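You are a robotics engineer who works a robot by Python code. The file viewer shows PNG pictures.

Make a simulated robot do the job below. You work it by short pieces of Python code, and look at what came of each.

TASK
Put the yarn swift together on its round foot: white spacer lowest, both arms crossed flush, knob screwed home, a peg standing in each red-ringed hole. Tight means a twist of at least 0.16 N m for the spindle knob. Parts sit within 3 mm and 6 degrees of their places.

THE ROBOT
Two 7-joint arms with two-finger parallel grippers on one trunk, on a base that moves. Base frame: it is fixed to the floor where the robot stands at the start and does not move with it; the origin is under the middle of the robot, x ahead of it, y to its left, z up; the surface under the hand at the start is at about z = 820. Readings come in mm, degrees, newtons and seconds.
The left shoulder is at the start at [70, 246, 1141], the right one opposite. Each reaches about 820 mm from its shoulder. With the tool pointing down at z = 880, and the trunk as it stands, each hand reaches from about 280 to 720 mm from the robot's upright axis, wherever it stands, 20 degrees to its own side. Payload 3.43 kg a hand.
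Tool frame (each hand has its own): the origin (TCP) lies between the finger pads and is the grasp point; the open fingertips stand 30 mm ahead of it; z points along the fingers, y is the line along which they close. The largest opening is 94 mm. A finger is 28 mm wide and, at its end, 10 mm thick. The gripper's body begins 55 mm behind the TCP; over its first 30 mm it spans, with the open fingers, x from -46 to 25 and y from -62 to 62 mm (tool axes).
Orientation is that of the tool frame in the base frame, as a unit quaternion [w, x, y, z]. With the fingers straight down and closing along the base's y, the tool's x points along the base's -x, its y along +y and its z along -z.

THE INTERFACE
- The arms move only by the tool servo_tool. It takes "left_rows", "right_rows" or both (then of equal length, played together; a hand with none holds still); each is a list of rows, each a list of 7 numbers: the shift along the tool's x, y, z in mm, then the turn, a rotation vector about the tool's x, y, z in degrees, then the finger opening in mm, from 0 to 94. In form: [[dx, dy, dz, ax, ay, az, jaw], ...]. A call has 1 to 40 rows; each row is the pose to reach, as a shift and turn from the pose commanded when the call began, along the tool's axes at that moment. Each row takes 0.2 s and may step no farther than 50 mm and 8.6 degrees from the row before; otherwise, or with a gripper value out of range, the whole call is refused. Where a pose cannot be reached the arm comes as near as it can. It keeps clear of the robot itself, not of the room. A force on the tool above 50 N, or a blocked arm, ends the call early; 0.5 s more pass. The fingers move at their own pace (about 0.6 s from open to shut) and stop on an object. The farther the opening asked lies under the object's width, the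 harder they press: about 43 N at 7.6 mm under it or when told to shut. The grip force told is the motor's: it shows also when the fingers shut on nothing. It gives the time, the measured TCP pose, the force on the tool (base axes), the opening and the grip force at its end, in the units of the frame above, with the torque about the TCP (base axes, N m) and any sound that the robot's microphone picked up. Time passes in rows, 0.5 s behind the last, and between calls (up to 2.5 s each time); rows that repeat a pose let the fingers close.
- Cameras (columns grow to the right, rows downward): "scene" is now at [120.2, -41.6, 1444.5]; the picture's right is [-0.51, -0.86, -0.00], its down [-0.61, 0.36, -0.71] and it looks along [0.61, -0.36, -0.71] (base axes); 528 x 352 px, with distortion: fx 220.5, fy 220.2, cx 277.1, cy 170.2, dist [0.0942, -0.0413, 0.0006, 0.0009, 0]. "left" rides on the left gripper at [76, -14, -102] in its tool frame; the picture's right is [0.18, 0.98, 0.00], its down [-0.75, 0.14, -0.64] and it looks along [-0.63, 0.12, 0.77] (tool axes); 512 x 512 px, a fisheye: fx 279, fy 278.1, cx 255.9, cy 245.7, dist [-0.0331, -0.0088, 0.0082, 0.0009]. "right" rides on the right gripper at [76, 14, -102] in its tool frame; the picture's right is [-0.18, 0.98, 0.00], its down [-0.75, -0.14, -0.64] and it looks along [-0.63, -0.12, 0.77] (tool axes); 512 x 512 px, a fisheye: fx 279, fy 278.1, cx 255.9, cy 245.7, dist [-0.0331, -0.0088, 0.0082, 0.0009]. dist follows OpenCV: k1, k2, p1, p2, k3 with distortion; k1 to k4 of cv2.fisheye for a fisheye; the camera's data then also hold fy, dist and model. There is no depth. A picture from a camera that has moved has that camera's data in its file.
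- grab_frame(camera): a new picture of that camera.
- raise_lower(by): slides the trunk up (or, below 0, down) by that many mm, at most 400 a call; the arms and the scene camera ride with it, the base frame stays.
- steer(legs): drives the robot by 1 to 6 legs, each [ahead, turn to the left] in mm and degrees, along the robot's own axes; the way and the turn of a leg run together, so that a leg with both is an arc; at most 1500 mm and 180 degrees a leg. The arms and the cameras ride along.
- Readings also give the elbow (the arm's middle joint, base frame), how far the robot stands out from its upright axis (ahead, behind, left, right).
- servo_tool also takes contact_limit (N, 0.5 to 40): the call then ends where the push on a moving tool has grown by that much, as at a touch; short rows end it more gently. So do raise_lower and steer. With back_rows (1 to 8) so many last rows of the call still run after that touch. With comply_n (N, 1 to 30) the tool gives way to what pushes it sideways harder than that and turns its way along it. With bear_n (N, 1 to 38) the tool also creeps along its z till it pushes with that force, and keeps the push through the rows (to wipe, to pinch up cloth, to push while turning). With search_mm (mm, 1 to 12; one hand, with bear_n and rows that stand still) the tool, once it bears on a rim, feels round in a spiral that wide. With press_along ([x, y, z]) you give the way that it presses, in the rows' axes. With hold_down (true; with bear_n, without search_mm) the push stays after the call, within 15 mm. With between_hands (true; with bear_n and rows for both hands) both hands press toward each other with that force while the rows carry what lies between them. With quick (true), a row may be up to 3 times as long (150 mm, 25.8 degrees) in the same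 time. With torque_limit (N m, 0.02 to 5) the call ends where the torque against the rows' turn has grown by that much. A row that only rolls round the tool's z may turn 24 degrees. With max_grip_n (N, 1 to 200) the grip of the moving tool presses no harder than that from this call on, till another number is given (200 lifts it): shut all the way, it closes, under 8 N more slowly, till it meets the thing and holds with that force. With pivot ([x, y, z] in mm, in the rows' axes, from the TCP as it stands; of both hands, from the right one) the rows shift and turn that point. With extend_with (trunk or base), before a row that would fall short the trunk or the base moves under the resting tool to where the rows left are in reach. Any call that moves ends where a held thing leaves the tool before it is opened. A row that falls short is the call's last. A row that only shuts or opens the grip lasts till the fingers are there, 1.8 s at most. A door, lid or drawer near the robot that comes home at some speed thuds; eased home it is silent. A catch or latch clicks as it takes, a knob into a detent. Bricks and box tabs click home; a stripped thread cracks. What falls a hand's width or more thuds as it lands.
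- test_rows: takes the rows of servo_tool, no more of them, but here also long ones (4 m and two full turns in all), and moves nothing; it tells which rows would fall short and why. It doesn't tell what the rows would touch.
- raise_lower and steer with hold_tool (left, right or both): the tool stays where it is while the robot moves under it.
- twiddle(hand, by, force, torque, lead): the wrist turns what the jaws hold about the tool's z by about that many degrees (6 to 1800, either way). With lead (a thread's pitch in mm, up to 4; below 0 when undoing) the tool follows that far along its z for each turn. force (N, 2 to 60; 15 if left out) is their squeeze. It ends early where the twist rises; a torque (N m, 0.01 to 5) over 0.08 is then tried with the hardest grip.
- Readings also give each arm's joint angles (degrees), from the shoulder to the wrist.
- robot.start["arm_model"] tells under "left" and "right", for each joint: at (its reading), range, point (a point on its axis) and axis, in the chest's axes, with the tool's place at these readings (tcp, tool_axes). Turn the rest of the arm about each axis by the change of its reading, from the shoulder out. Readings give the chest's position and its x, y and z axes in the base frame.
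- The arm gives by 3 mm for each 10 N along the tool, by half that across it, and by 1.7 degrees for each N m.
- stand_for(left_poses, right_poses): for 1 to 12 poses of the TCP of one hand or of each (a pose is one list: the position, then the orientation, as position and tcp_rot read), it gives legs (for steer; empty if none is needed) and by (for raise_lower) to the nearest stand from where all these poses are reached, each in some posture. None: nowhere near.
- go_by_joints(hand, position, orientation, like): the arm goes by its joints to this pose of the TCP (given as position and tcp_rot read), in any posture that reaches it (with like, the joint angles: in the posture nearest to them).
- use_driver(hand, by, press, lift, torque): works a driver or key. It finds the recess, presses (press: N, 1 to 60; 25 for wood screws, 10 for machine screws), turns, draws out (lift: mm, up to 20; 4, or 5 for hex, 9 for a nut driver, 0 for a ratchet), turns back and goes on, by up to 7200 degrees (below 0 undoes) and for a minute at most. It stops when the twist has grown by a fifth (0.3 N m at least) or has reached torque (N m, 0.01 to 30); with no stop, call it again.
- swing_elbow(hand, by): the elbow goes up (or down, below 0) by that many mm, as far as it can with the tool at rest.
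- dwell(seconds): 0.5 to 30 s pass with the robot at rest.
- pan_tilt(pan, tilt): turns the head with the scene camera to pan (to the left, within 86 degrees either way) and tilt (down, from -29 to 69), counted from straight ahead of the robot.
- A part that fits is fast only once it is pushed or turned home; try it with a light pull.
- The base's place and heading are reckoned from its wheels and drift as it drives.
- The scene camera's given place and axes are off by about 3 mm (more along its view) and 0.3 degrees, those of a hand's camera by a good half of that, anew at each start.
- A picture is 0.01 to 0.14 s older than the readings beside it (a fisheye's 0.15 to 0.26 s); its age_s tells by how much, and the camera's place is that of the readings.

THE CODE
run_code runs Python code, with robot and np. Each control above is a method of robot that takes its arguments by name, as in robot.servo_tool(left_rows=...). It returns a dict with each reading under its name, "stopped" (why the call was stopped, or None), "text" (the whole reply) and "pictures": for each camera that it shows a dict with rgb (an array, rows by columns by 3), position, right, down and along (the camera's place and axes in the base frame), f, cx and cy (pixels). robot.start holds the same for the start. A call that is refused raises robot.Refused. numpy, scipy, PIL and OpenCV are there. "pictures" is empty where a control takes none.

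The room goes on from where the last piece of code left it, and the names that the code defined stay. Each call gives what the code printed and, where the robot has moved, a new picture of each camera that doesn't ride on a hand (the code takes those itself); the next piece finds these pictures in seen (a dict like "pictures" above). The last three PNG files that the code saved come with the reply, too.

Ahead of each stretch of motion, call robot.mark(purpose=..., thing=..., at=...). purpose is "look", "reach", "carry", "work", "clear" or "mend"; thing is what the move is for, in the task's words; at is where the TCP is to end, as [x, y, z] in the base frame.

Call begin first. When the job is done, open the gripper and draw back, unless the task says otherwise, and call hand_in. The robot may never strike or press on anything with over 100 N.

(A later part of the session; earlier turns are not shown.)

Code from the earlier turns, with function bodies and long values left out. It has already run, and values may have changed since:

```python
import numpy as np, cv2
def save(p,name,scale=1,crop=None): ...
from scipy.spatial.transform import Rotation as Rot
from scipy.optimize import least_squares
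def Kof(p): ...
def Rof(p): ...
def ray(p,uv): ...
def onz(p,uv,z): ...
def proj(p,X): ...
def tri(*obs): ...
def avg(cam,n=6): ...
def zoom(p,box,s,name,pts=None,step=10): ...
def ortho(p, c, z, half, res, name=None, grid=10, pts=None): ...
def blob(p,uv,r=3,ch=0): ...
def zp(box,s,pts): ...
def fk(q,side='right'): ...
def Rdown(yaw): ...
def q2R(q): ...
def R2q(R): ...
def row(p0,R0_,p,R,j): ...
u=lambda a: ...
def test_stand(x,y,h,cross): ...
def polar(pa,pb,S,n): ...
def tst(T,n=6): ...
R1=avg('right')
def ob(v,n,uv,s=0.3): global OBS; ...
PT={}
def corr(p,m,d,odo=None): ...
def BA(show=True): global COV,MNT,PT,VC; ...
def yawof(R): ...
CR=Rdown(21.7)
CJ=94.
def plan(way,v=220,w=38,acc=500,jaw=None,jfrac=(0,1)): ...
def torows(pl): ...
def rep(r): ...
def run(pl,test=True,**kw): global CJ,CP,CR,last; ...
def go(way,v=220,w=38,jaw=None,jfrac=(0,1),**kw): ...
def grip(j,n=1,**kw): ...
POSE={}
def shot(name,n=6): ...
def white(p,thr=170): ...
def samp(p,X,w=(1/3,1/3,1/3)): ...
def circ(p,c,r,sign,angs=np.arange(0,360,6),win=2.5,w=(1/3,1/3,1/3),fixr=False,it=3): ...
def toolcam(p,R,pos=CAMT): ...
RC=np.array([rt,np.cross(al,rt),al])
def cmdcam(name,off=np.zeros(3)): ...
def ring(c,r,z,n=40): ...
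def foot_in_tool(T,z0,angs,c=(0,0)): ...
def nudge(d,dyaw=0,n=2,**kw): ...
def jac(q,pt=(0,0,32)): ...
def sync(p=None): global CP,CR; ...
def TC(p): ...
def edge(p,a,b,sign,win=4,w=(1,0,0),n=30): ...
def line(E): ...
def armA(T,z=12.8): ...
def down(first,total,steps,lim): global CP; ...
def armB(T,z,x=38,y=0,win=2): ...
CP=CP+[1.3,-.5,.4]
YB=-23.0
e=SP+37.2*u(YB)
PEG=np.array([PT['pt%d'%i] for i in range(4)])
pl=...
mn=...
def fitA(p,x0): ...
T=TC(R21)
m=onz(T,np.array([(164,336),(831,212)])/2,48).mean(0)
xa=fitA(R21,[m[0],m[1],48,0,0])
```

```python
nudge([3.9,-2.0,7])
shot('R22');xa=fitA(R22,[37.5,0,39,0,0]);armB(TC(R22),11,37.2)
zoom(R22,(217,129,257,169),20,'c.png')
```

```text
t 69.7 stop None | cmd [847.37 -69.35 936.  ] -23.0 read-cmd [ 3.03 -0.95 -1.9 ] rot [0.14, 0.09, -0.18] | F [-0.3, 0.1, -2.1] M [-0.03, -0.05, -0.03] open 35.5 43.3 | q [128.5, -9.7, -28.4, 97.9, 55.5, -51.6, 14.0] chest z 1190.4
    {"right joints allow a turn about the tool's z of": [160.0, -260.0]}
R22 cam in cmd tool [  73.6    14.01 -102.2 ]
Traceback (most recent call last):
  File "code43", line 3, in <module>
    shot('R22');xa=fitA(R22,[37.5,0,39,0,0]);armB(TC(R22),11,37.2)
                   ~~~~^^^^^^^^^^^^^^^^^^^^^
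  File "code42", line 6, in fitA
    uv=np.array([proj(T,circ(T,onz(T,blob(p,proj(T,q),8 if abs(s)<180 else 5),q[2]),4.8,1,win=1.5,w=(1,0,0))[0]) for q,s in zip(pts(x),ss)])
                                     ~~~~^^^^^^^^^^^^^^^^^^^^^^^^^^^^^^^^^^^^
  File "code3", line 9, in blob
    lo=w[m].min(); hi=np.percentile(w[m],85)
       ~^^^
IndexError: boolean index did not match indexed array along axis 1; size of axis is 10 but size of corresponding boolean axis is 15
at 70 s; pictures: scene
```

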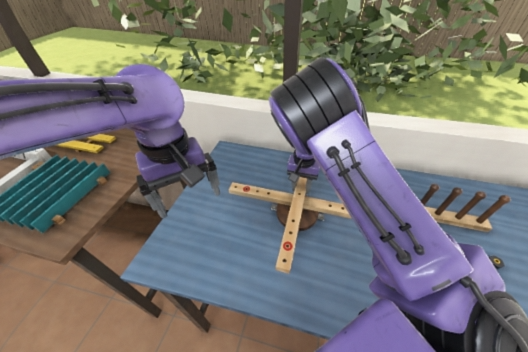

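```python
def fitA(p,x0):
    T=TC(p);ss=np.array([-145,-105,105,145.]);x=np.array(x0,float)
    def pts(x): return x[:3]+ss[:,None]*np.array([-np.sin(np.radians(x[3])),np.cos(np.radians(x[3])),np.radians(x[4])])
    for k in range(2):
        uv=np.array([proj(T,circ(T,onz(T,blob(p,proj(T,q),8),q[2]),4.8,1,win=1.5,w=(1,0,0))[0]) for q,s in zip(pts(x),ss)])
        s=least_squares(lambda x:(proj(T,pts(x))-uv).ravel(),x,loss='soft_l1',f_scale=.3);x=s.x
    print('lower arm centre,yaw,slope',x,'res',np.abs(s.fun).max().round(2));return x
xa=fitA(R22,[37.5,0,39,0,0]);armB(TC(R22),11,37.2)
zoom(R22,(217,129,257,169),20,'c.png')
```

```text
lower arm centre,yaw,slope [37.52  1.02 39.89 -0.18  0.14] res 0.03
edges (np.float64(-18.16), np.float64(-0.16), np.float64(0.16)) (np.float64(17.94), np.float64(0.05), np.float64(0.37)) hole (array([37.25, -0.23, 11.  ]), np.float64(4.59), 0.13)
at 70 s; pictures: c.png
```

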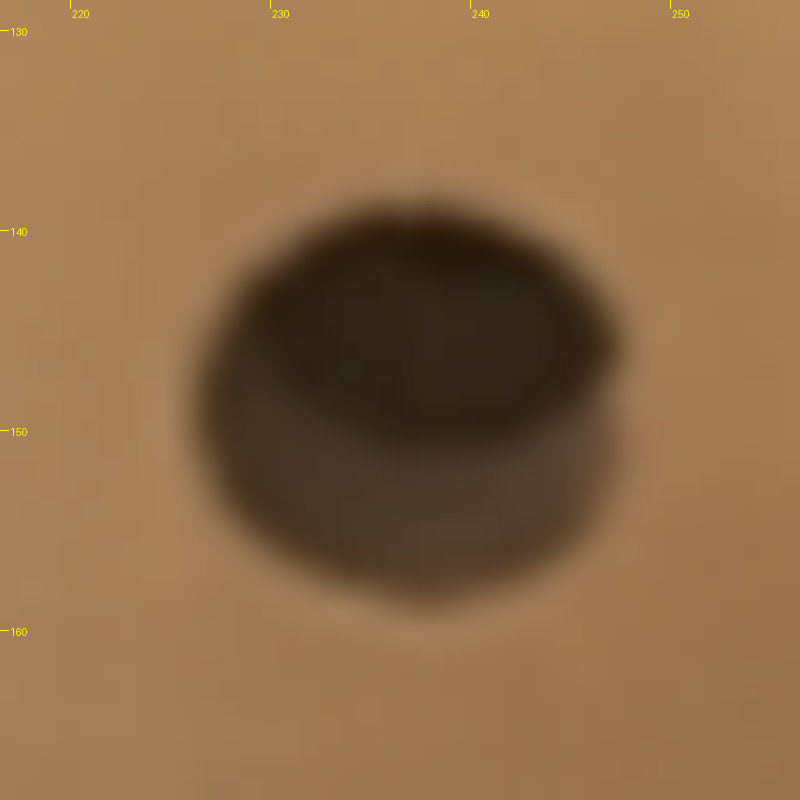

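```python
nudge([0.5,1.3,3.2],n=1)
shot('R23');xa=fitA(R23,[37.5,0,36.5,0,0])
```

```text
t 70.6 stop None | cmd [847.42 -67.96 932.8 ] -23.0 read-cmd [ 3.48 -0.94 -1.5 ] rot [0.14, 0.09, -0.18] | F [0.7, -1.4, -1.7] M [-0.04, -0.08, 0.01] open 35.5 43.2 | q [128.1, -9.7, -28.3, 97.7, 55.5, -51.3, 14.0] chest z 1190.4
    {"right joints allow a turn about the tool's z of": [160.0, -260.0]}
R23 cam in cmd tool [  72.3    13.92 -101.8 ]
lower arm centre,yaw,slope [37.59 -0.35 36.95 -0.17  0.15] res 0.03
at 71 s; pictures: scene
```

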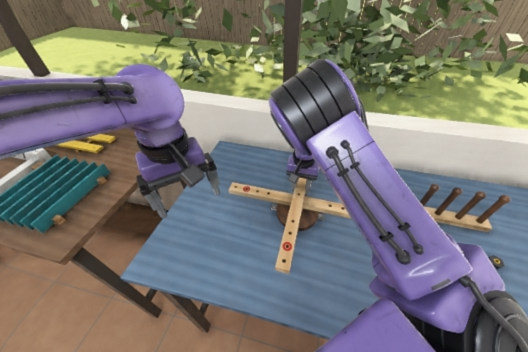

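```python
r=down([.4,0,.7],30,[1.2,1.5,2,2,3],6)
shot('R24');save(R24,'a.png',2);armB(TC(R24),11,37.2)
```

```text
t 73.3 stop stopped in row 11 (right hand): the force on the tool changed by as much as was asked; the commanded pose now lies on the row's line, as far along as the tool got | cmd [847.05 -67.8  902.8 ] -23.0 read-cmd [ 3.25 -1.6  12.8 ] rot [0.25, 0.07, -0.18] | F [0.0, -0.5, -1.9] M [-0.02, -0.1, 0.0] open 35.5 43.6 | q [125.7, -9.7, -28.4, 97.0, 57.3, -50.1, 12.4] chest z 1190.5
    {"right joints allow a turn about the tool's z of": [160.0, -260.0], 'stopped in row 11 (right hand)': "the force on the tool changed by as much as was asked; the commanded pose now lies on the row's line, as far along as the tool got"}
went down 15.699999999999932
R24 cam in cmd tool [  71.01   13.86 -101.4 ]
edges (np.float64(-18.16), np.float64(-0.15), np.float64(0.26)) (np.float64(17.91), np.float64(0.07), np.float64(0.37)) hole (array([37.24,  0.05, 11.  ]), np.float64(4.6), 0.52)
at 73 s; pictures: scene, a.png
```

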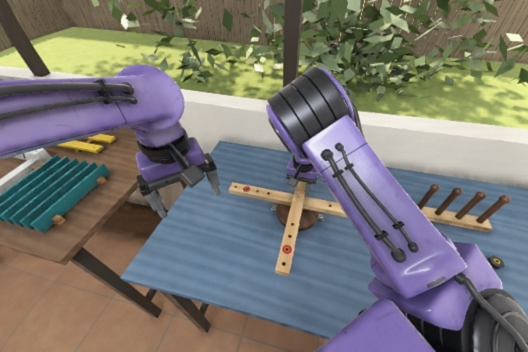

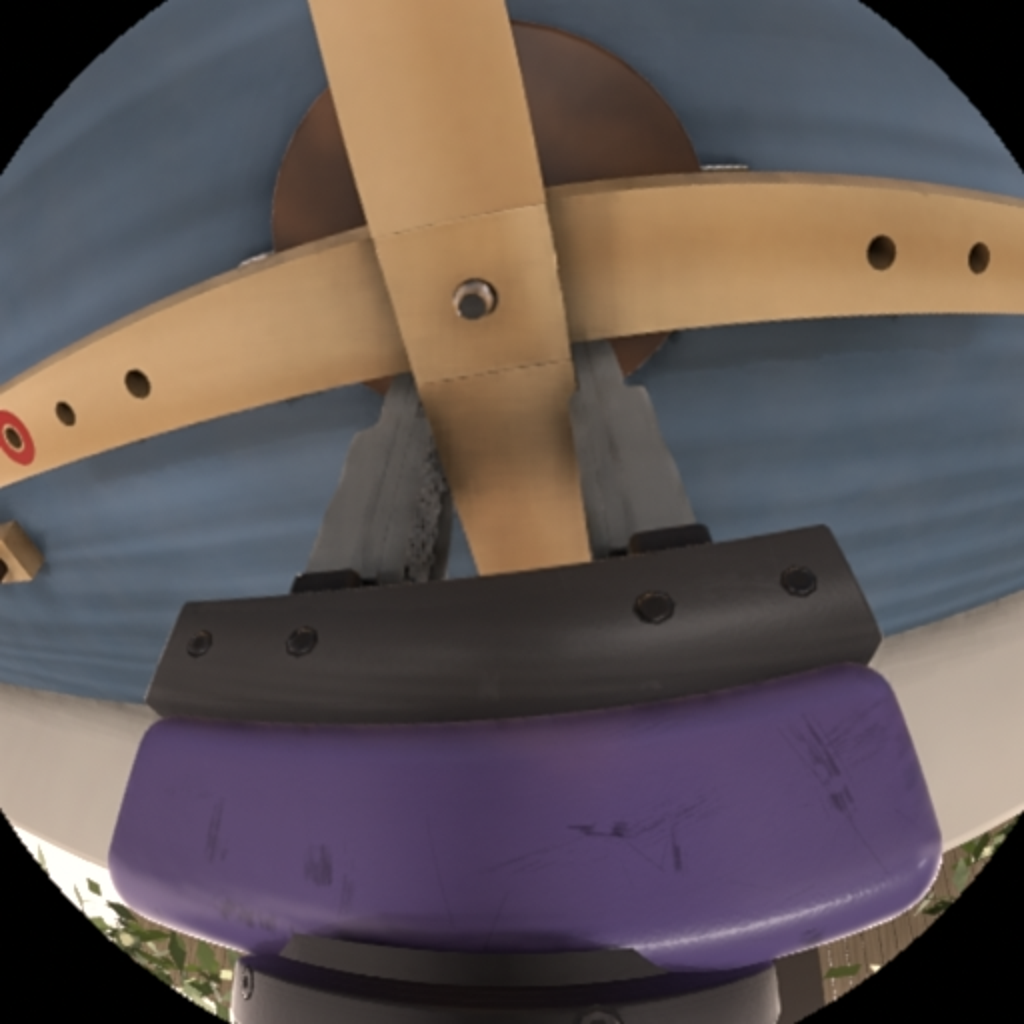

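```python
xa=fitA(R24,[37.5,0,21,0,0])
T=TC(R24)
for s in (1,-1):
    for xx,sg in ((19.5,-1),(55.5,1)):
        E=edge(T,[xx,s*35,xa[2]],[xx,s*140,xa[2]],sg*s,win=2);print(s,xx,np.polyfit(E[:,1],E[:,0],1)*[57.3,1])
print('seams',onz(T,np.array([(377,236),(545,205),(420,384),(570,358)])/2,11))
print('tip',circ(T,[37.3,0,xa[2]-14.7],3,1,win=1.2))
zoom(R24,(170,85,310,215),7,'c.png')
```

```text
lower arm centre,yaw,slope [36.33 -0.19 21.21 -0.22  0.1 ] res 0.02
1 19.5 [ 0.28 18.18]
1 55.5 [ 0.47 54.87]
-1 19.5 [ 0.13 18.15]
-1 55.5 [ 0.05 56.25]
seams [[ 55.66 -16.97  11.  ]
 [ 54.98  17.83  11.  ]
 [ 18.89 -17.19  11.  ]
 [ 19.15  17.82  11.  ]]
tip (array([37.16, -0.57,  6.51]), np.float64(2.97), 0.13)
at 73 s; pictures: c.png
```

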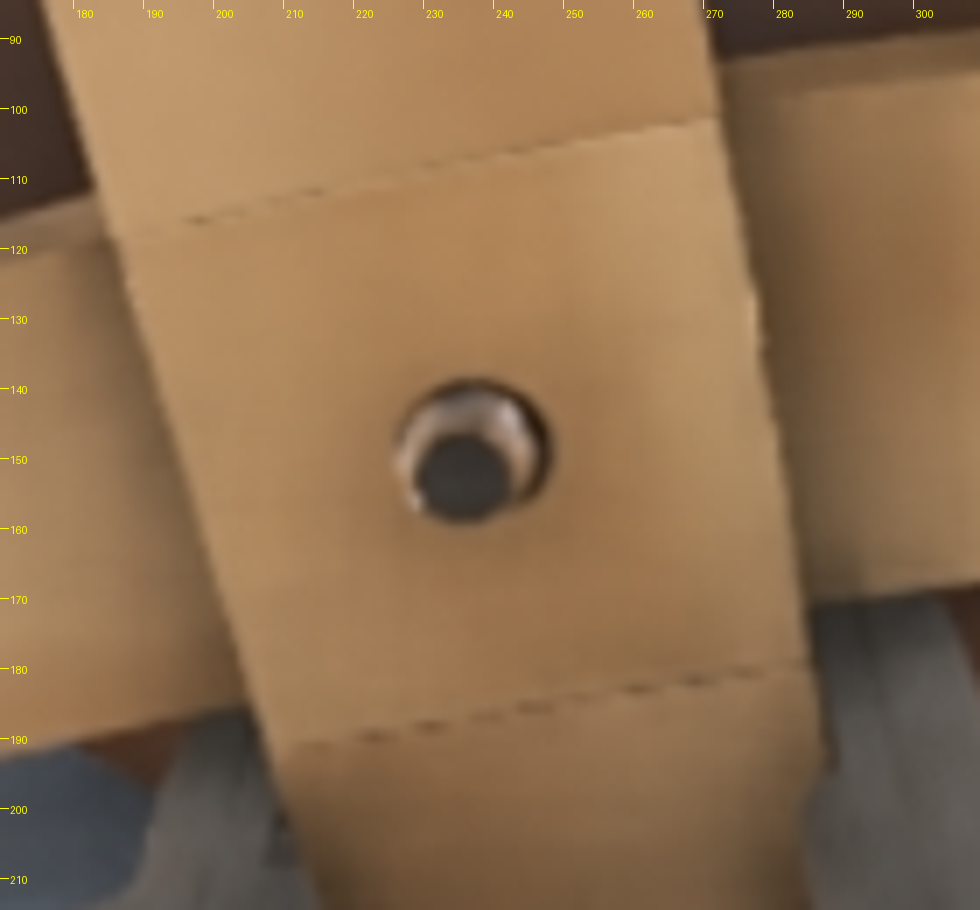

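```python
nudge([-1.6,0,-.3],n=1)
shot('R25');xa=fitA(R25,[37,0,21,0,0])
if abs(xa[0]-37.27)<.45 and abs(xa[1]+.2)<.4:
    r=down([0,0,.8],14,[1.2,1.5,2],8)
    shot('R26');save(R26,'a.png',2);xa=fitA(R26,[37.2,0,21.5-(POSE['R25'][0][2]-CP[2]),0,0])
```

```text
t 73.9 stop None | cmd [848.52 -68.43 917.4 ] -23.0 read-cmd [ 2.28 -1.17 -1.8 ] rot [0.29, 0.29, -0.18] | F [-1.8, 0.8, 0.7] M [0.01, 0.03, 0.01] open 35.5 43.4 | q [125.4, -9.5, -28.4, 96.6, 57.2, -50.4, 12.6] chest z 1189.8
    {"right joints allow a turn about the tool's z of": [160.0, -260.0]}
R25 cam in cmd tool [  73.57   14.32 -101.4 ]
lower arm centre,yaw,slope [36.67 -0.19 21.21 -0.15  0.13] res 0.02
at 74 s; pictures: scene
```

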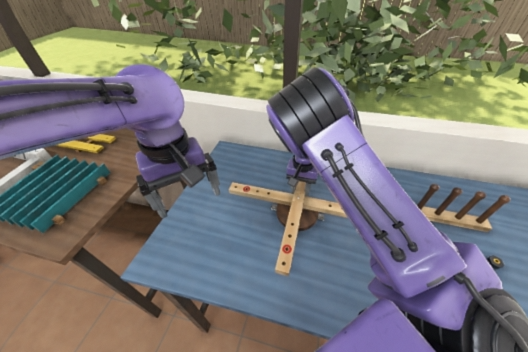

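```python
nudge([-.8,0,-.5],n=1)
shot('R25');xa=fitA(R25,[37,0,21,0,0]);print('tip',circ(TC(R25),[37.3,0,xa[2]-14.7],3,1,win=1.2))
if abs(xa[0]-37.27)<.4 and abs(xa[1]+.2)<.4:
    r=down([0,0,.8],14,[1.2,1.5,2],8)
    shot('R26');save(R26,'a.png',2);xa=fitA(R26,[37.2,0,21.5-(POSE['R25'][0][2]-CP[2]),0,0])
```

```text
t 74.3 stop None | cmd [849.26 -68.74 917.9 ] -23.0 read-cmd [ 2.54 -0.36 -2.8 ] rot [0.27, 0.18, -0.18] | F [-3.0, 1.2, -1.3] M [-0.03, -0.04, -0.02] open 35.5 42.8 | q [125.4, -9.5, -28.4, 96.5, 57.2, -50.3, 12.6] chest z 1189.7
    {"right joints allow a turn about the tool's z of": [160.0, -260.0]}
R25 cam in cmd tool [  74.01   14.26 -100.9 ]
lower arm centre,yaw,slope [37.33 -0.24 21.23 -0.18  0.12] res 0.0
tip (array([37.62, -0.52,  6.53]), np.float64(3.2), 0.4)
t 75.8 stop stopped in row 5 (right hand): the force on the tool changed by as much as was asked; the commanded pose now lies on the row's line, as far along as the tool got | cmd [849.26 -68.74 903.9 ] -23.0 read-cmd [ 2.54 -0.26 11.  ] rot [0.2, 0.43, -0.07] | F [-2.4, -0.4, -0.4] M [-0.01, 0.04, 0.04] open 35.5 42.8 | q [125.3, -9.3, -28.4, 96.2, 56.9, -50.6, 12.9] chest z 1189.6
    {"right joints allow a turn about the tool's z of": [160.0, -260.0], 'stopped in row 5 (right hand)': "the force on the tool changed by as much as was asked; the commanded pose now lies on the row's line, as far along as the tool got"}
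went down 0.20000000000004547
R26 cam in cmd tool [  72.69   14.71 -101.6 ]
lower arm centre,yaw,slope [37.62 -0.28 21.21 -0.06  0.05] res 0.05
at 76 s; pictures: scene, a.png
```

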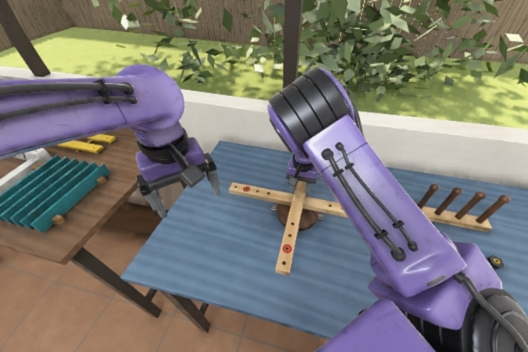

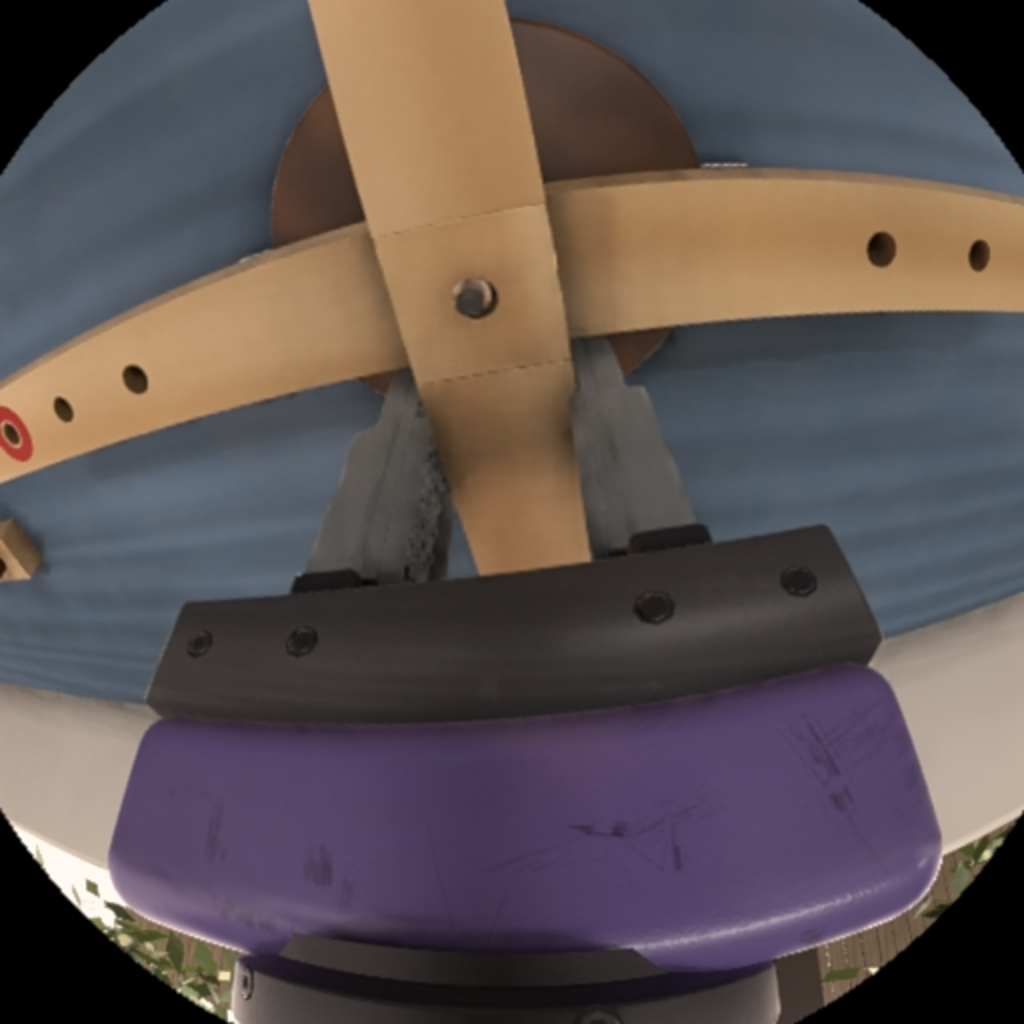

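```python
robot.mark(purpose='work',thing='upper arm',at=(CP-[0,0,10]).tolist())
r=run([(CP,CR,0)]*3,test=False,bear_n=12,search_mm=1.5)
z0=CP[2]
shot('R27');save(R27,'a.png',2);sync(R27);armB(TC(R27),11,37.2)
xa=fitA(R27,[37.2,0,21.2-(z0-2.5-CP[2]),0,0])
```

```text
t 92.7 stop None | cmd [849.26 -68.74 917.7 ] -23.0 read-cmd [ 2.64 -0.16 -2.8 ] rot [0.2, 0.43, 0.4] | F [-6.9, 3.9, 5.9] M [0.11, 0.3, -0.04] open 35.5 43.1 | q [126.1, -7.0, -26.5, 95.9, 52.6, -49.0, 14.2] chest z 1190.1
    {'left_mean force': [-0.08, -0.01, 0.01], 'right_mean force': [-4.72, 1.3, 5.79], "right joints allow a turn about the tool's z of": [160.0, -260.0], 'the right tool went since the first touch': [0.0, 0.2, 0.0]}
R27 cam in cmd tool [  73.29   13.58 -101.4 ]
edges (np.float64(-18.18), np.float64(-0.15), np.float64(0.26)) (np.float64(17.9), np.float64(0.08), np.float64(0.37)) hole (array([36.57,  0.  , 11.  ]), np.float64(4.18), 0.67)
lower arm centre,yaw,slope [37.76 -0.15 21.12 -0.55 -0.12] res 0.02
at 93 s; pictures: scene, a.png
```

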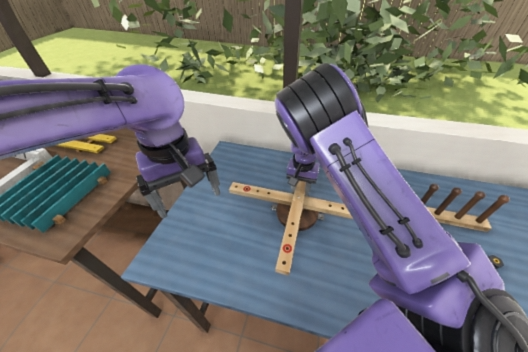

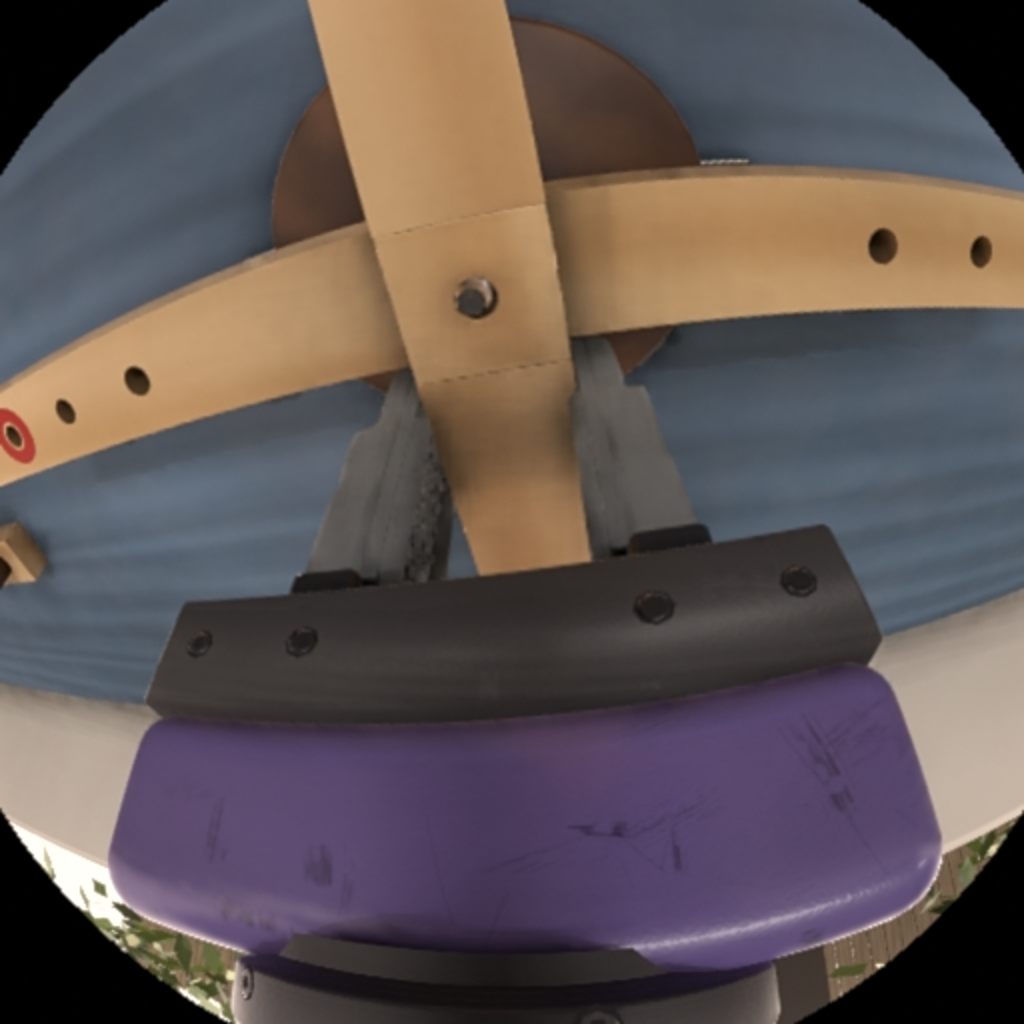

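```python
shot('R28',12);xa=fitA(R28,[37.5,0,21.2,0,0])
def seam(T,x,z=11.2):
    t=np.linspace(-1.5,1.5,61);ys=np.linspace(-16,16,129)
    I=samp(T,np.array([[[x+a,y,z] for a in t] for y in ys]),(1,0,0));m=I.mean(0);m=np.linspace(m[:8].mean(),m[-8:].mean(),61)-m;m=np.clip(m-.4*m.max(),0,None);return x+(m*t).sum()/m.sum()
for n in ('R23','R24','R25','R26','R27','R28'):
    T=TC(globals()[n]);print(n,'seams',round(seam(T,19),2),round(seam(T,55.4),2),'sides',edge(T,[22,-18,11.2],[52,-18,11.2],1,win=1)[:,1].mean().round(2),np.median(edge(T,[22,18,11.2],[52,18,11.2],-1,win=1)[:,1]).round(2),'tip',circ(T,[37.3,-.4,6.5],3,1,win=1))
T=TC(R12);print('A notch',edge(T,[40,-15,10.8],[40,15,10.8],-1,win=2)[:,0].mean(),edge(T,[3.8,-15,10.8],[3.8,15,10.8],1,win=2)[:,0].mean())
T=TC(R11);print('A notch',edge(T,[45.3,-15,51.3],[45.3,13,51.3],-1,win=2)[:,0].mean(),edge(T,[9,-15,51.3],[9,13,51.3],1,win=2)[:,0].mean())
zoom(R28,(170,85,310,215),7,'c.png')
L28=avg('left');zoom(L28,(10,70,130,170),9,'b.png')
```

```text
R28 cam in cmd tool [  76.24   13.46 -102.83]
lower arm centre,yaw,slope [37.77 -0.14 21.12 -0.55 -0.12] res 0.03
R23 seams 18.83 55.7 sides -18.15 17.97 tip (array([37.94,  0.22,  6.5 ]), np.float64(3.77), 0.51)
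R24 seams 18.81 55.71 sides -18.16 17.95 tip (array([37.17, -0.58,  6.5 ]), np.float64(2.96), 0.1)
R25 seams 18.82 55.7 sides -18.16 17.96 tip (array([37.79, -0.65,  6.5 ]), np.float64(3.07), 0.36)
R26 seams 18.84 55.71 sides -18.16 17.96 tip (array([37.81, -0.32,  6.5 ]), np.float64(3.54), 0.4)
R27 seams 18.81 55.69 sides -18.17 17.95 tip (array([37.73, -0.39,  6.5 ]), np.float64(3.36), 0.36)
R28 seams 18.82 55.7 sides -18.17 17.95 tip (array([37.73, -0.38,  6.5 ]), np.float64(3.36), 0.36)
A notch 40.02624432588854 3.4563148392967915
A notch 45.33704404600801 9.09707713285906
at 93 s; pictures: c.png, b.png
```

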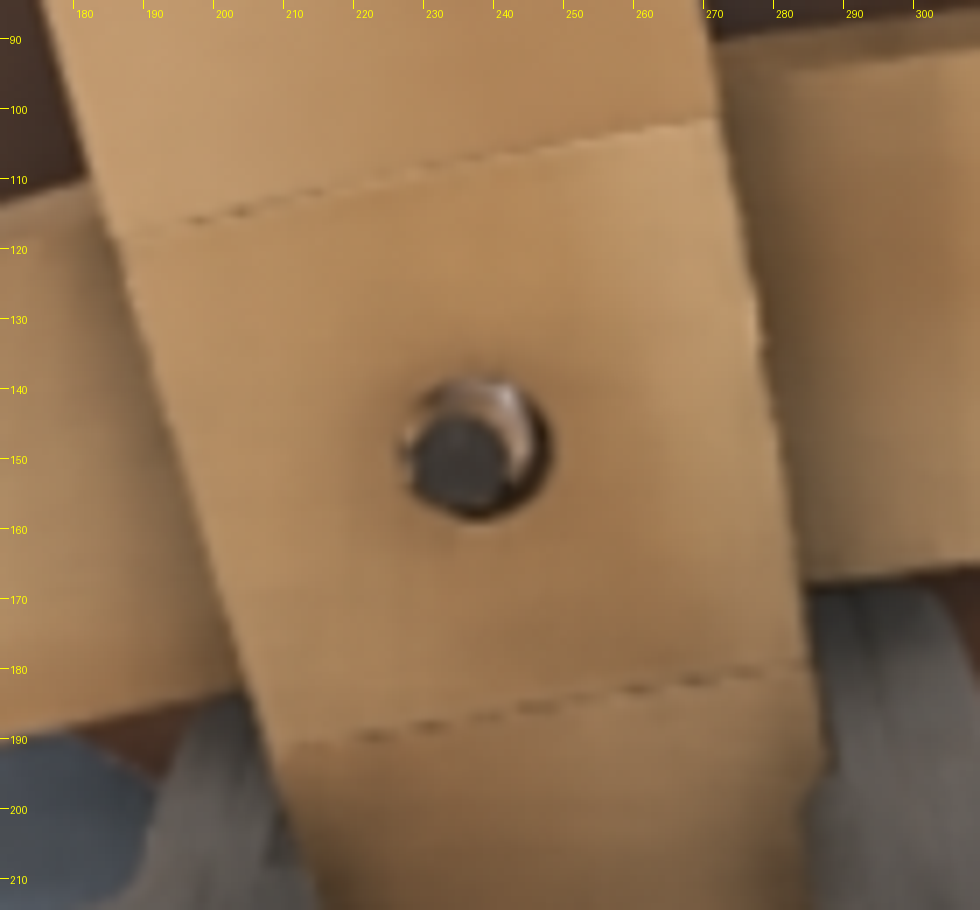

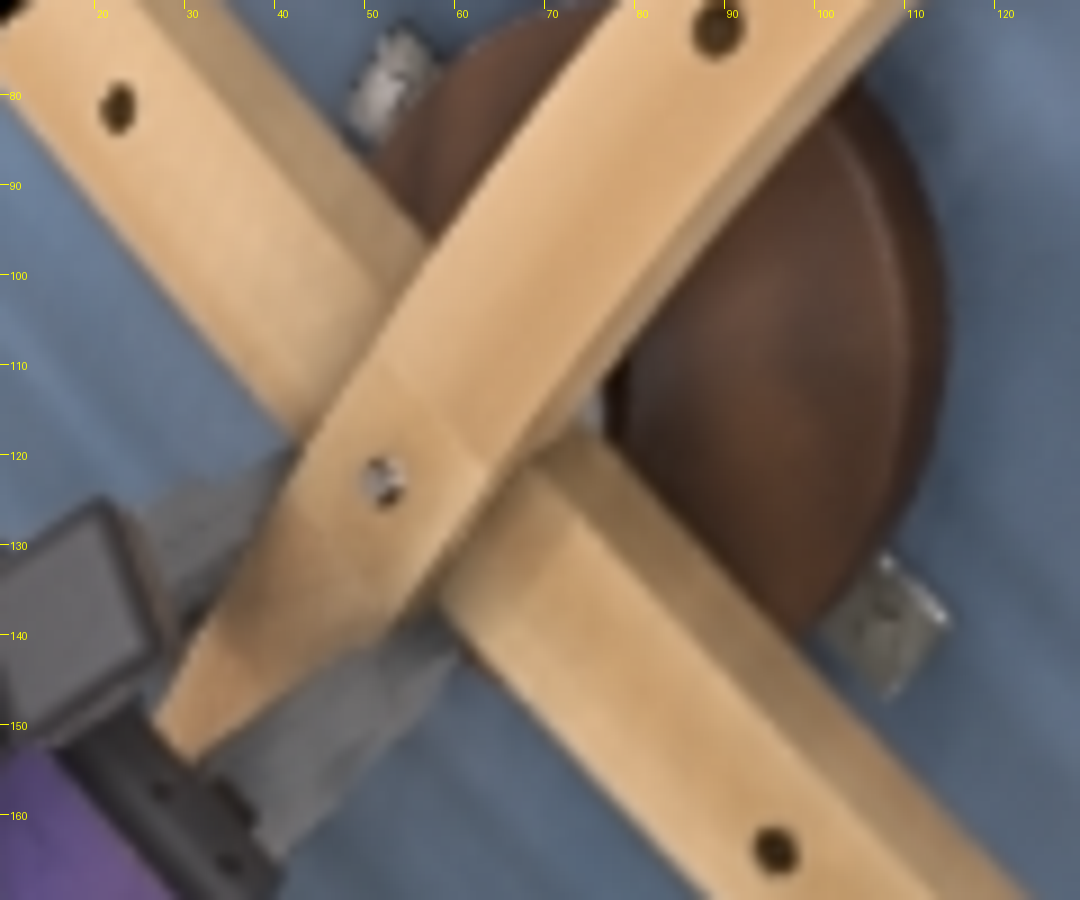

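```python
def tnudge(d,rz=0,n=1,**kw):
    pl=[(CP+CR@np.array(d,float)*(i+1)/n,CR@Rot.from_euler('z',rz*(i+1)/n,degrees=True).as_matrix(),CJ) for i in range(n)]
    return run(pl,test=False,**kw)
robot.mark(purpose='mend',thing='upper arm',at=(CP-[0,0,10]).tolist())
tnudge([1.6,0,-.8],-.3)
shot('R29');xa=fitA(R29,[37.5,0,21.2,0,0])
```

```text
t 93.3 stop None | cmd [850.04 -68.52 916.5 ] -22.4 read-cmd [ 1.76 -0.38 -1.5 ] rot [-0.02, -0.07, -0.15] | F [-4.0, 0.8, 5.6] M [0.12, 0.28, 0.0] open 35.5 42.7 | q [126.4, -7.2, -26.3, 96.2, 52.5, -48.8, 14.1] chest z 1190.6
    {"right joints allow a turn about the tool's z of": [160.0, -260.0]}
R29 cam in cmd tool [  74.29   13.97 -101.74]
lower arm centre,yaw,slope [37.77 -0.14 21.12  0.68  0.11] res 0.05
at 93 s; pictures: scene
```

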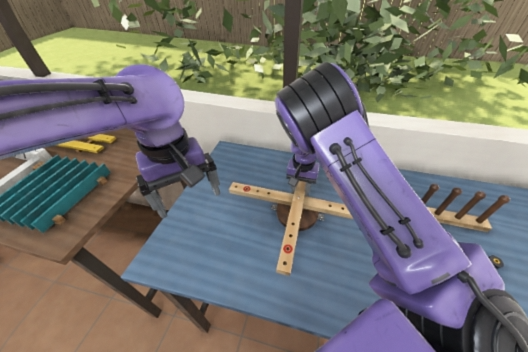

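```python
tnudge([.6,0,-2.5],.2)
shot('R29');xa=fitA(R29,[37.5,0,21.2,0,0])
```

```text
t 93.8 stop None | cmd [849.5 -68.3 919. ] -22.6 read-cmd [ 2.2 -0.9 -4.1] rot [0.09, -0.09, -0.31] | F [-3.4, 0.2, -0.6] M [0.02, 0.01, 0.05] open 35.5 42.6 | q [126.4, -7.2, -26.4, 96.2, 52.6, -48.9, 14.5] chest z 1190.4
    {"right joints allow a turn about the tool's z of": [160.0, -260.0]}
R29 cam in cmd tool [ 73.98  14.04 -99.53]
lower arm centre,yaw,slope [37.78 -0.13 21.12  0.67  0.1 ] res 0.04
at 94 s; pictures: scene
```

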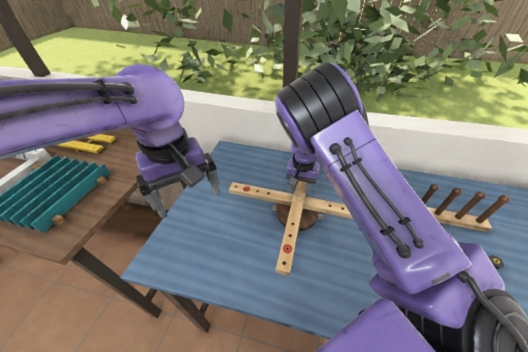

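```python
tnudge([1.0,-.35,-.3],.5)
shot('R29');xa=fitA(R29,[37.5,0,21.2,0,0])
```

```text
t 94.3 stop None | cmd [848.45 -68.24 919.31] -23.1 read-cmd [ 3.15 -1.16 -4.31] rot [-0.02, -0.07, -0.28] | F [-0.7, -0.6, -0.2] M [0.02, 0.03, 0.01] open 35.5 43.2 | q [126.6, -7.3, -26.4, 96.5, 52.7, -48.7, 14.8] chest z 1190.5
    {"right joints allow a turn about the tool's z of": [160.0, -260.0]}
R29 cam in cmd tool [ 72.51  14.66 -99.14]
lower arm centre,yaw,slope [37.72 -0.16 21.15  0.26  0.08] res 0.03
at 94 s; pictures: scene
```

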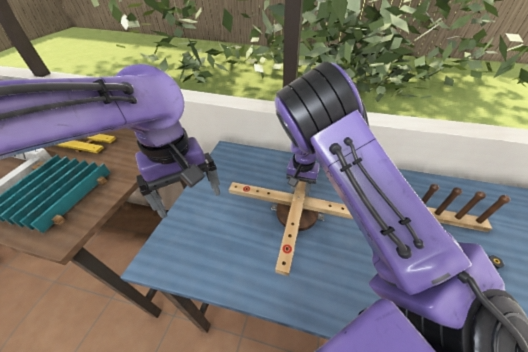

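```python
tnudge([.8,-.1,0],.2)
shot('R29');xa=fitA(R29,[37.5,0,21.2,0,0])
```

```text
t 95.2 stop None | cmd [847.67 -68.01 919.32] -23.3 read-cmd [ 4.13 -1.99 -4.62] rot [-0.18, -0.27, -0.67] | F [0.4, -2.1, -1.7] M [-0.09, -0.09, 0.07] open 35.5 42.6 | q [126.6, -7.6, -26.3, 96.9, 52.7, -48.2, 15.0] chest z 1190.5
    {"right joints allow a turn about the tool's z of": [160.0, -260.0]}
R29 cam in cmd tool [ 73.63  15.56 -98.82]
lower arm centre,yaw,slope [37.33 -0.15 20.08 -0.69  0.06] res 0.01
at 95 s; pictures: scene
```

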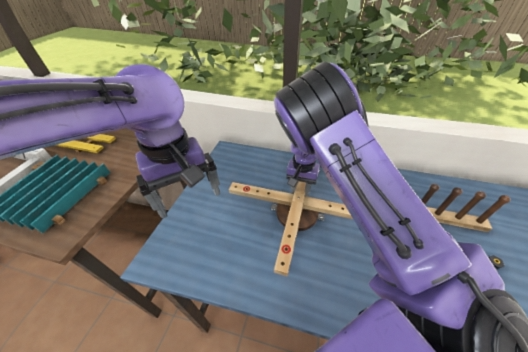

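```python
robot.mark(purpose='work',thing='upper arm',at=[851,-69,905])
r=down([0,.2,1.5],16,[2],10)
shot('R30');save(R30,'a.png',2);xa=fitA(R30,[37.3,0,20-(POSE['R29'][0][2]-CP[2]),0,0])
```

```text
t 97.6 stop stopped in row 9 (right hand): the force on the tool changed by as much as was asked; the commanded pose now lies on the row's line, as far along as the tool got | cmd [847.74 -67.83 903.32] -23.3 read-cmd [ 3.36 -1.77  2.48] rot [-0.18, -0.27, -0.55] | F [-1.0, -2.3, 1.4] M [-0.01, -0.04, 0.1] open 35.5 42.9 | q [125.3, -6.9, -25.9, 96.3, 52.5, -47.0, 14.4] chest z 1190.5
    {"right joints allow a turn about the tool's z of": [160.0, -260.0], 'stopped in row 9 (right hand)': "the force on the tool changed by as much as was asked; the commanded pose now lies on the row's line, as far along as the tool got"}
went down 8.900000000000091
R30 cam in cmd tool [ 74.06  15.16 -96.82]
lower arm centre,yaw,slope [37.72 -0.06 10.31 -0.16  0.03] res 0.03
at 98 s; pictures: scene, a.png
```

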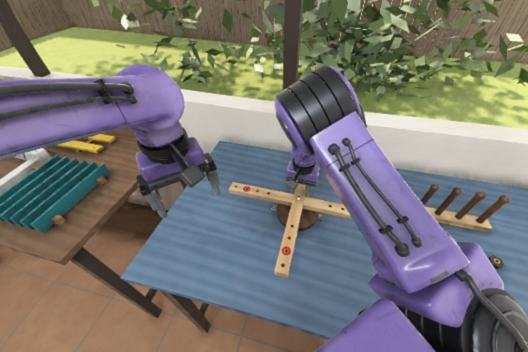

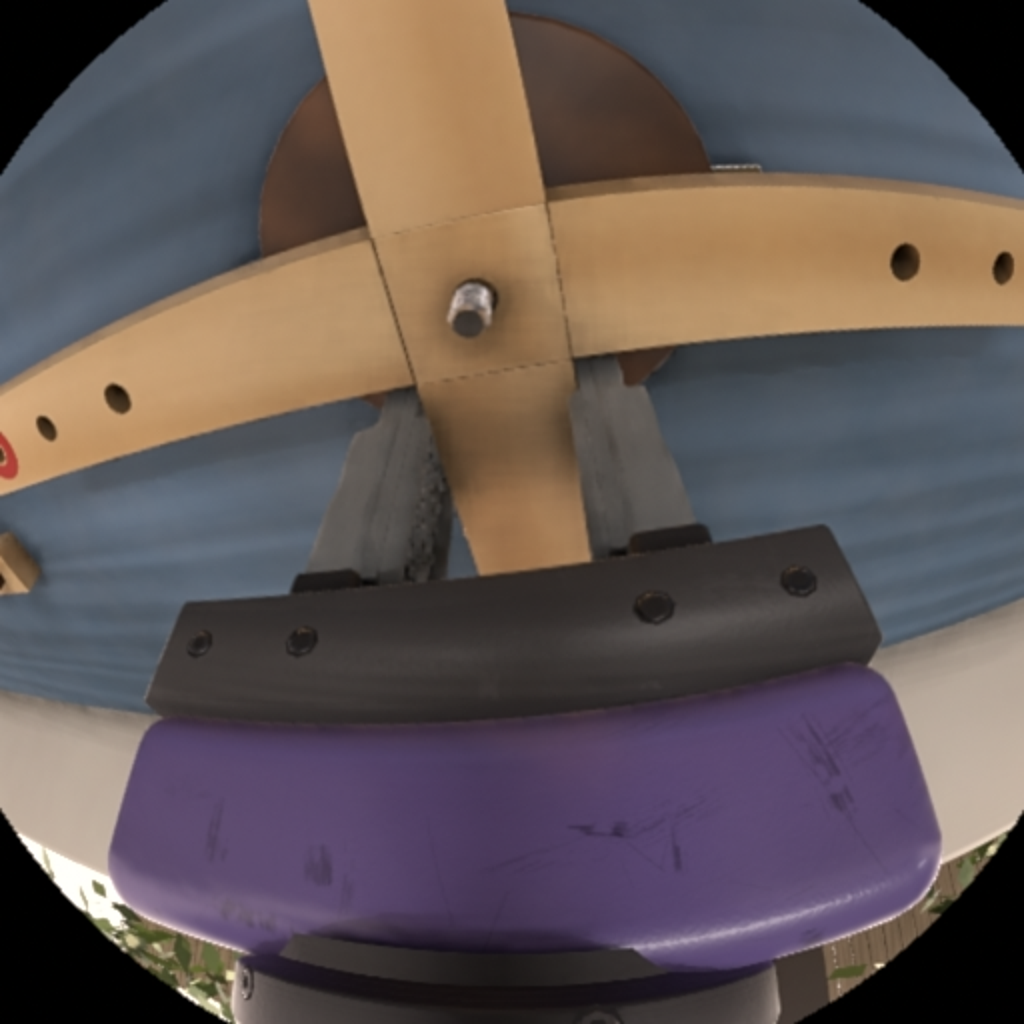

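```python
CP=CP+[2,-.9,-4.3]
ortho(VC['R0'],PT['knob'][:2],831,30,0.08,'a.png')
zoom(R1,(0,45,160,145),9,'b.png')
```

```text
at 98 s; pictures: a.png, b.png
```

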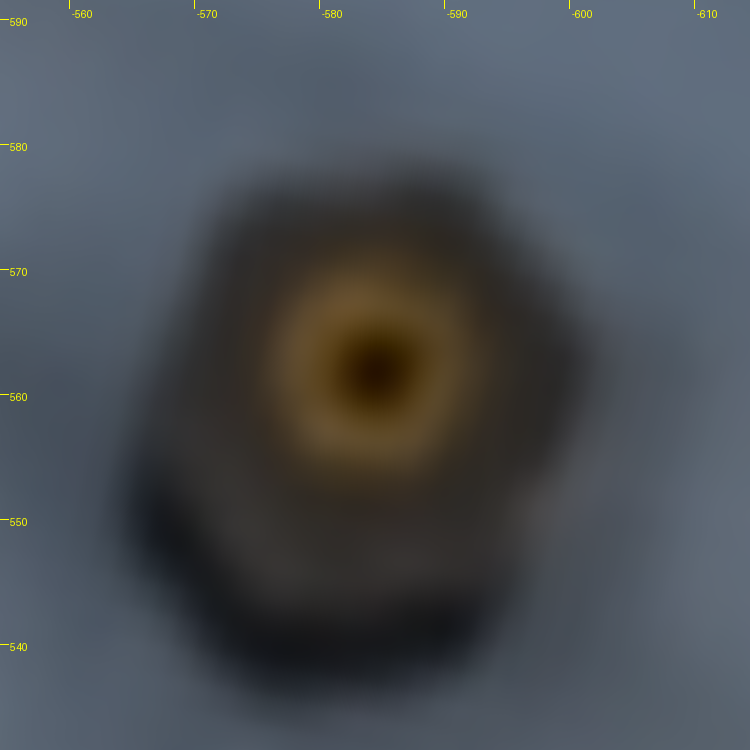

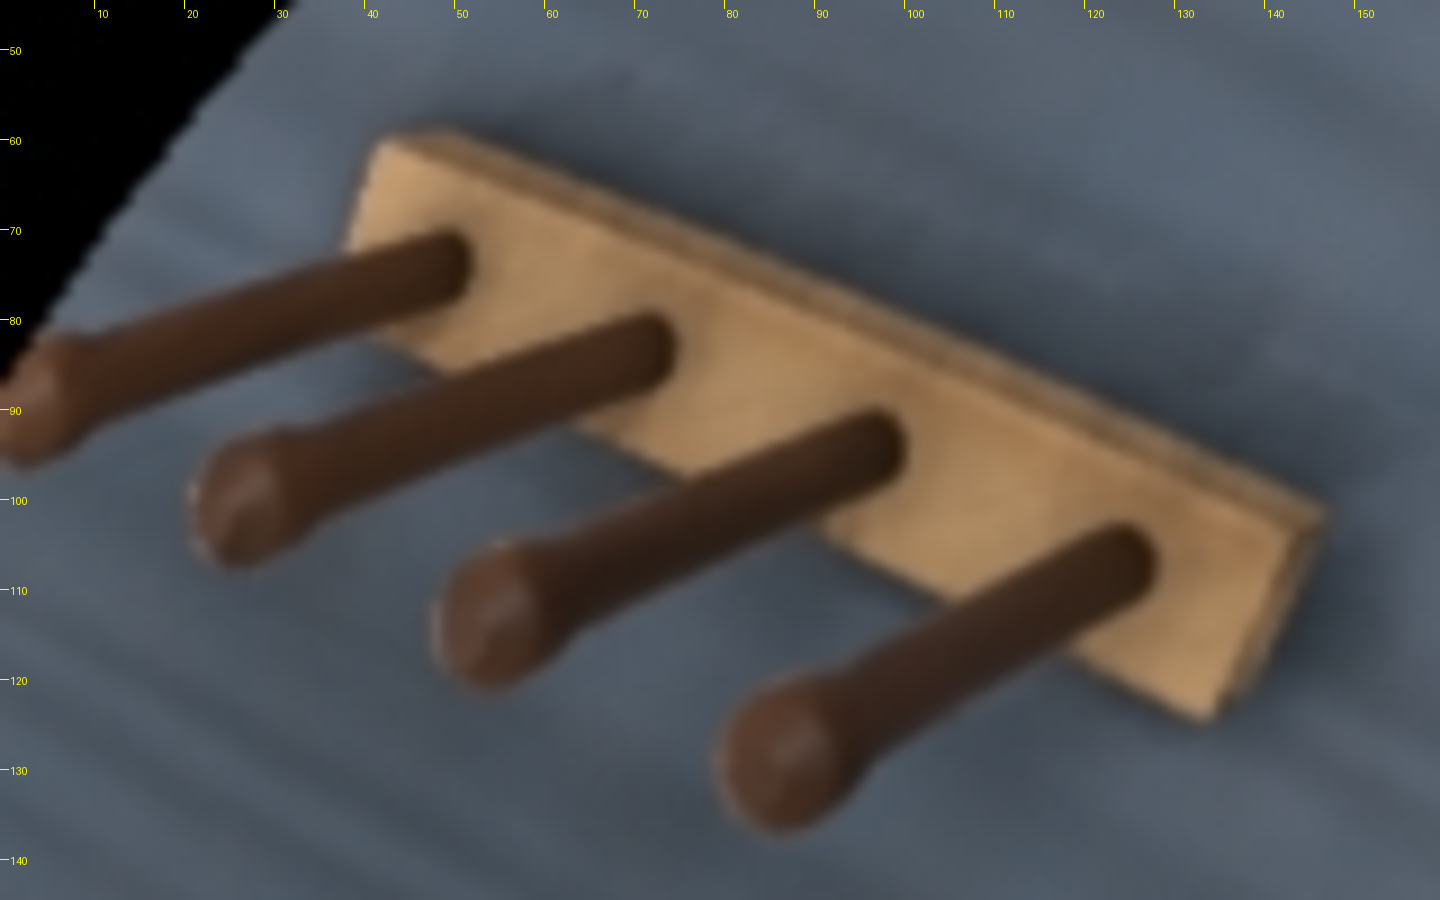

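```python
robot.mark(purpose='clear',thing='upper arm',at=(CP+[0,0,50]).tolist())
grip(54)
robot.mark(purpose='reach',thing='knob',at=[565,-579,880])
go([(CP+[0,0,58],-23.3),([690,-320,962],-25),([580,-520,930],-27),([565,-579,905],-27),([565,-579,880],-27)],v=200)
shot('R31');save(R31,'a.png',2);S31=avg('scene');L31=avg('left')
zoom(R31,(195,120,315,230),9,'b.png')
```

```text
t 98.5 stop None | cmd [849.74 -68.73 906.12] -23.3 read-cmd [ 1.26  0.83 -2.82] rot [-0.18, -0.27, -0.55] | F [0.2, -0.3, 0.1] M [-0.02, 0.0, -0.02] open 54.4 0.1 | q [125.3, -7.0, -25.7, 96.4, 52.5, -46.8, 14.4] chest z 1190.5
    {'left_mean force': [0.24, 0.35, 0.19], 'right_mean force': [-0.4, -0.31, 0.32], "right joints allow a turn about the tool's z of": [160.0, -260.0]}
t 102.7 stop None | cmd [ 565. -579.  880.] -27.0 read-cmd [-4.   0.5  0.8] rot [-0.19, -0.31, -0.54] | F [-0.6, 0.7, 0.1] M [-0.02, -0.01, 0.01] open 54.4 0.1 | q [150.9, 58.0, -84.1, 84.1, 50.5, -49.5, -53.8] chest z 1190.2
    {"right joints allow a turn about the tool's z of": [230.0, -130.0]}
R31 cam in cmd tool [  82.17   13.24 -102.4 ]
at 103 s; pictures: scene, a.png, b.png
```

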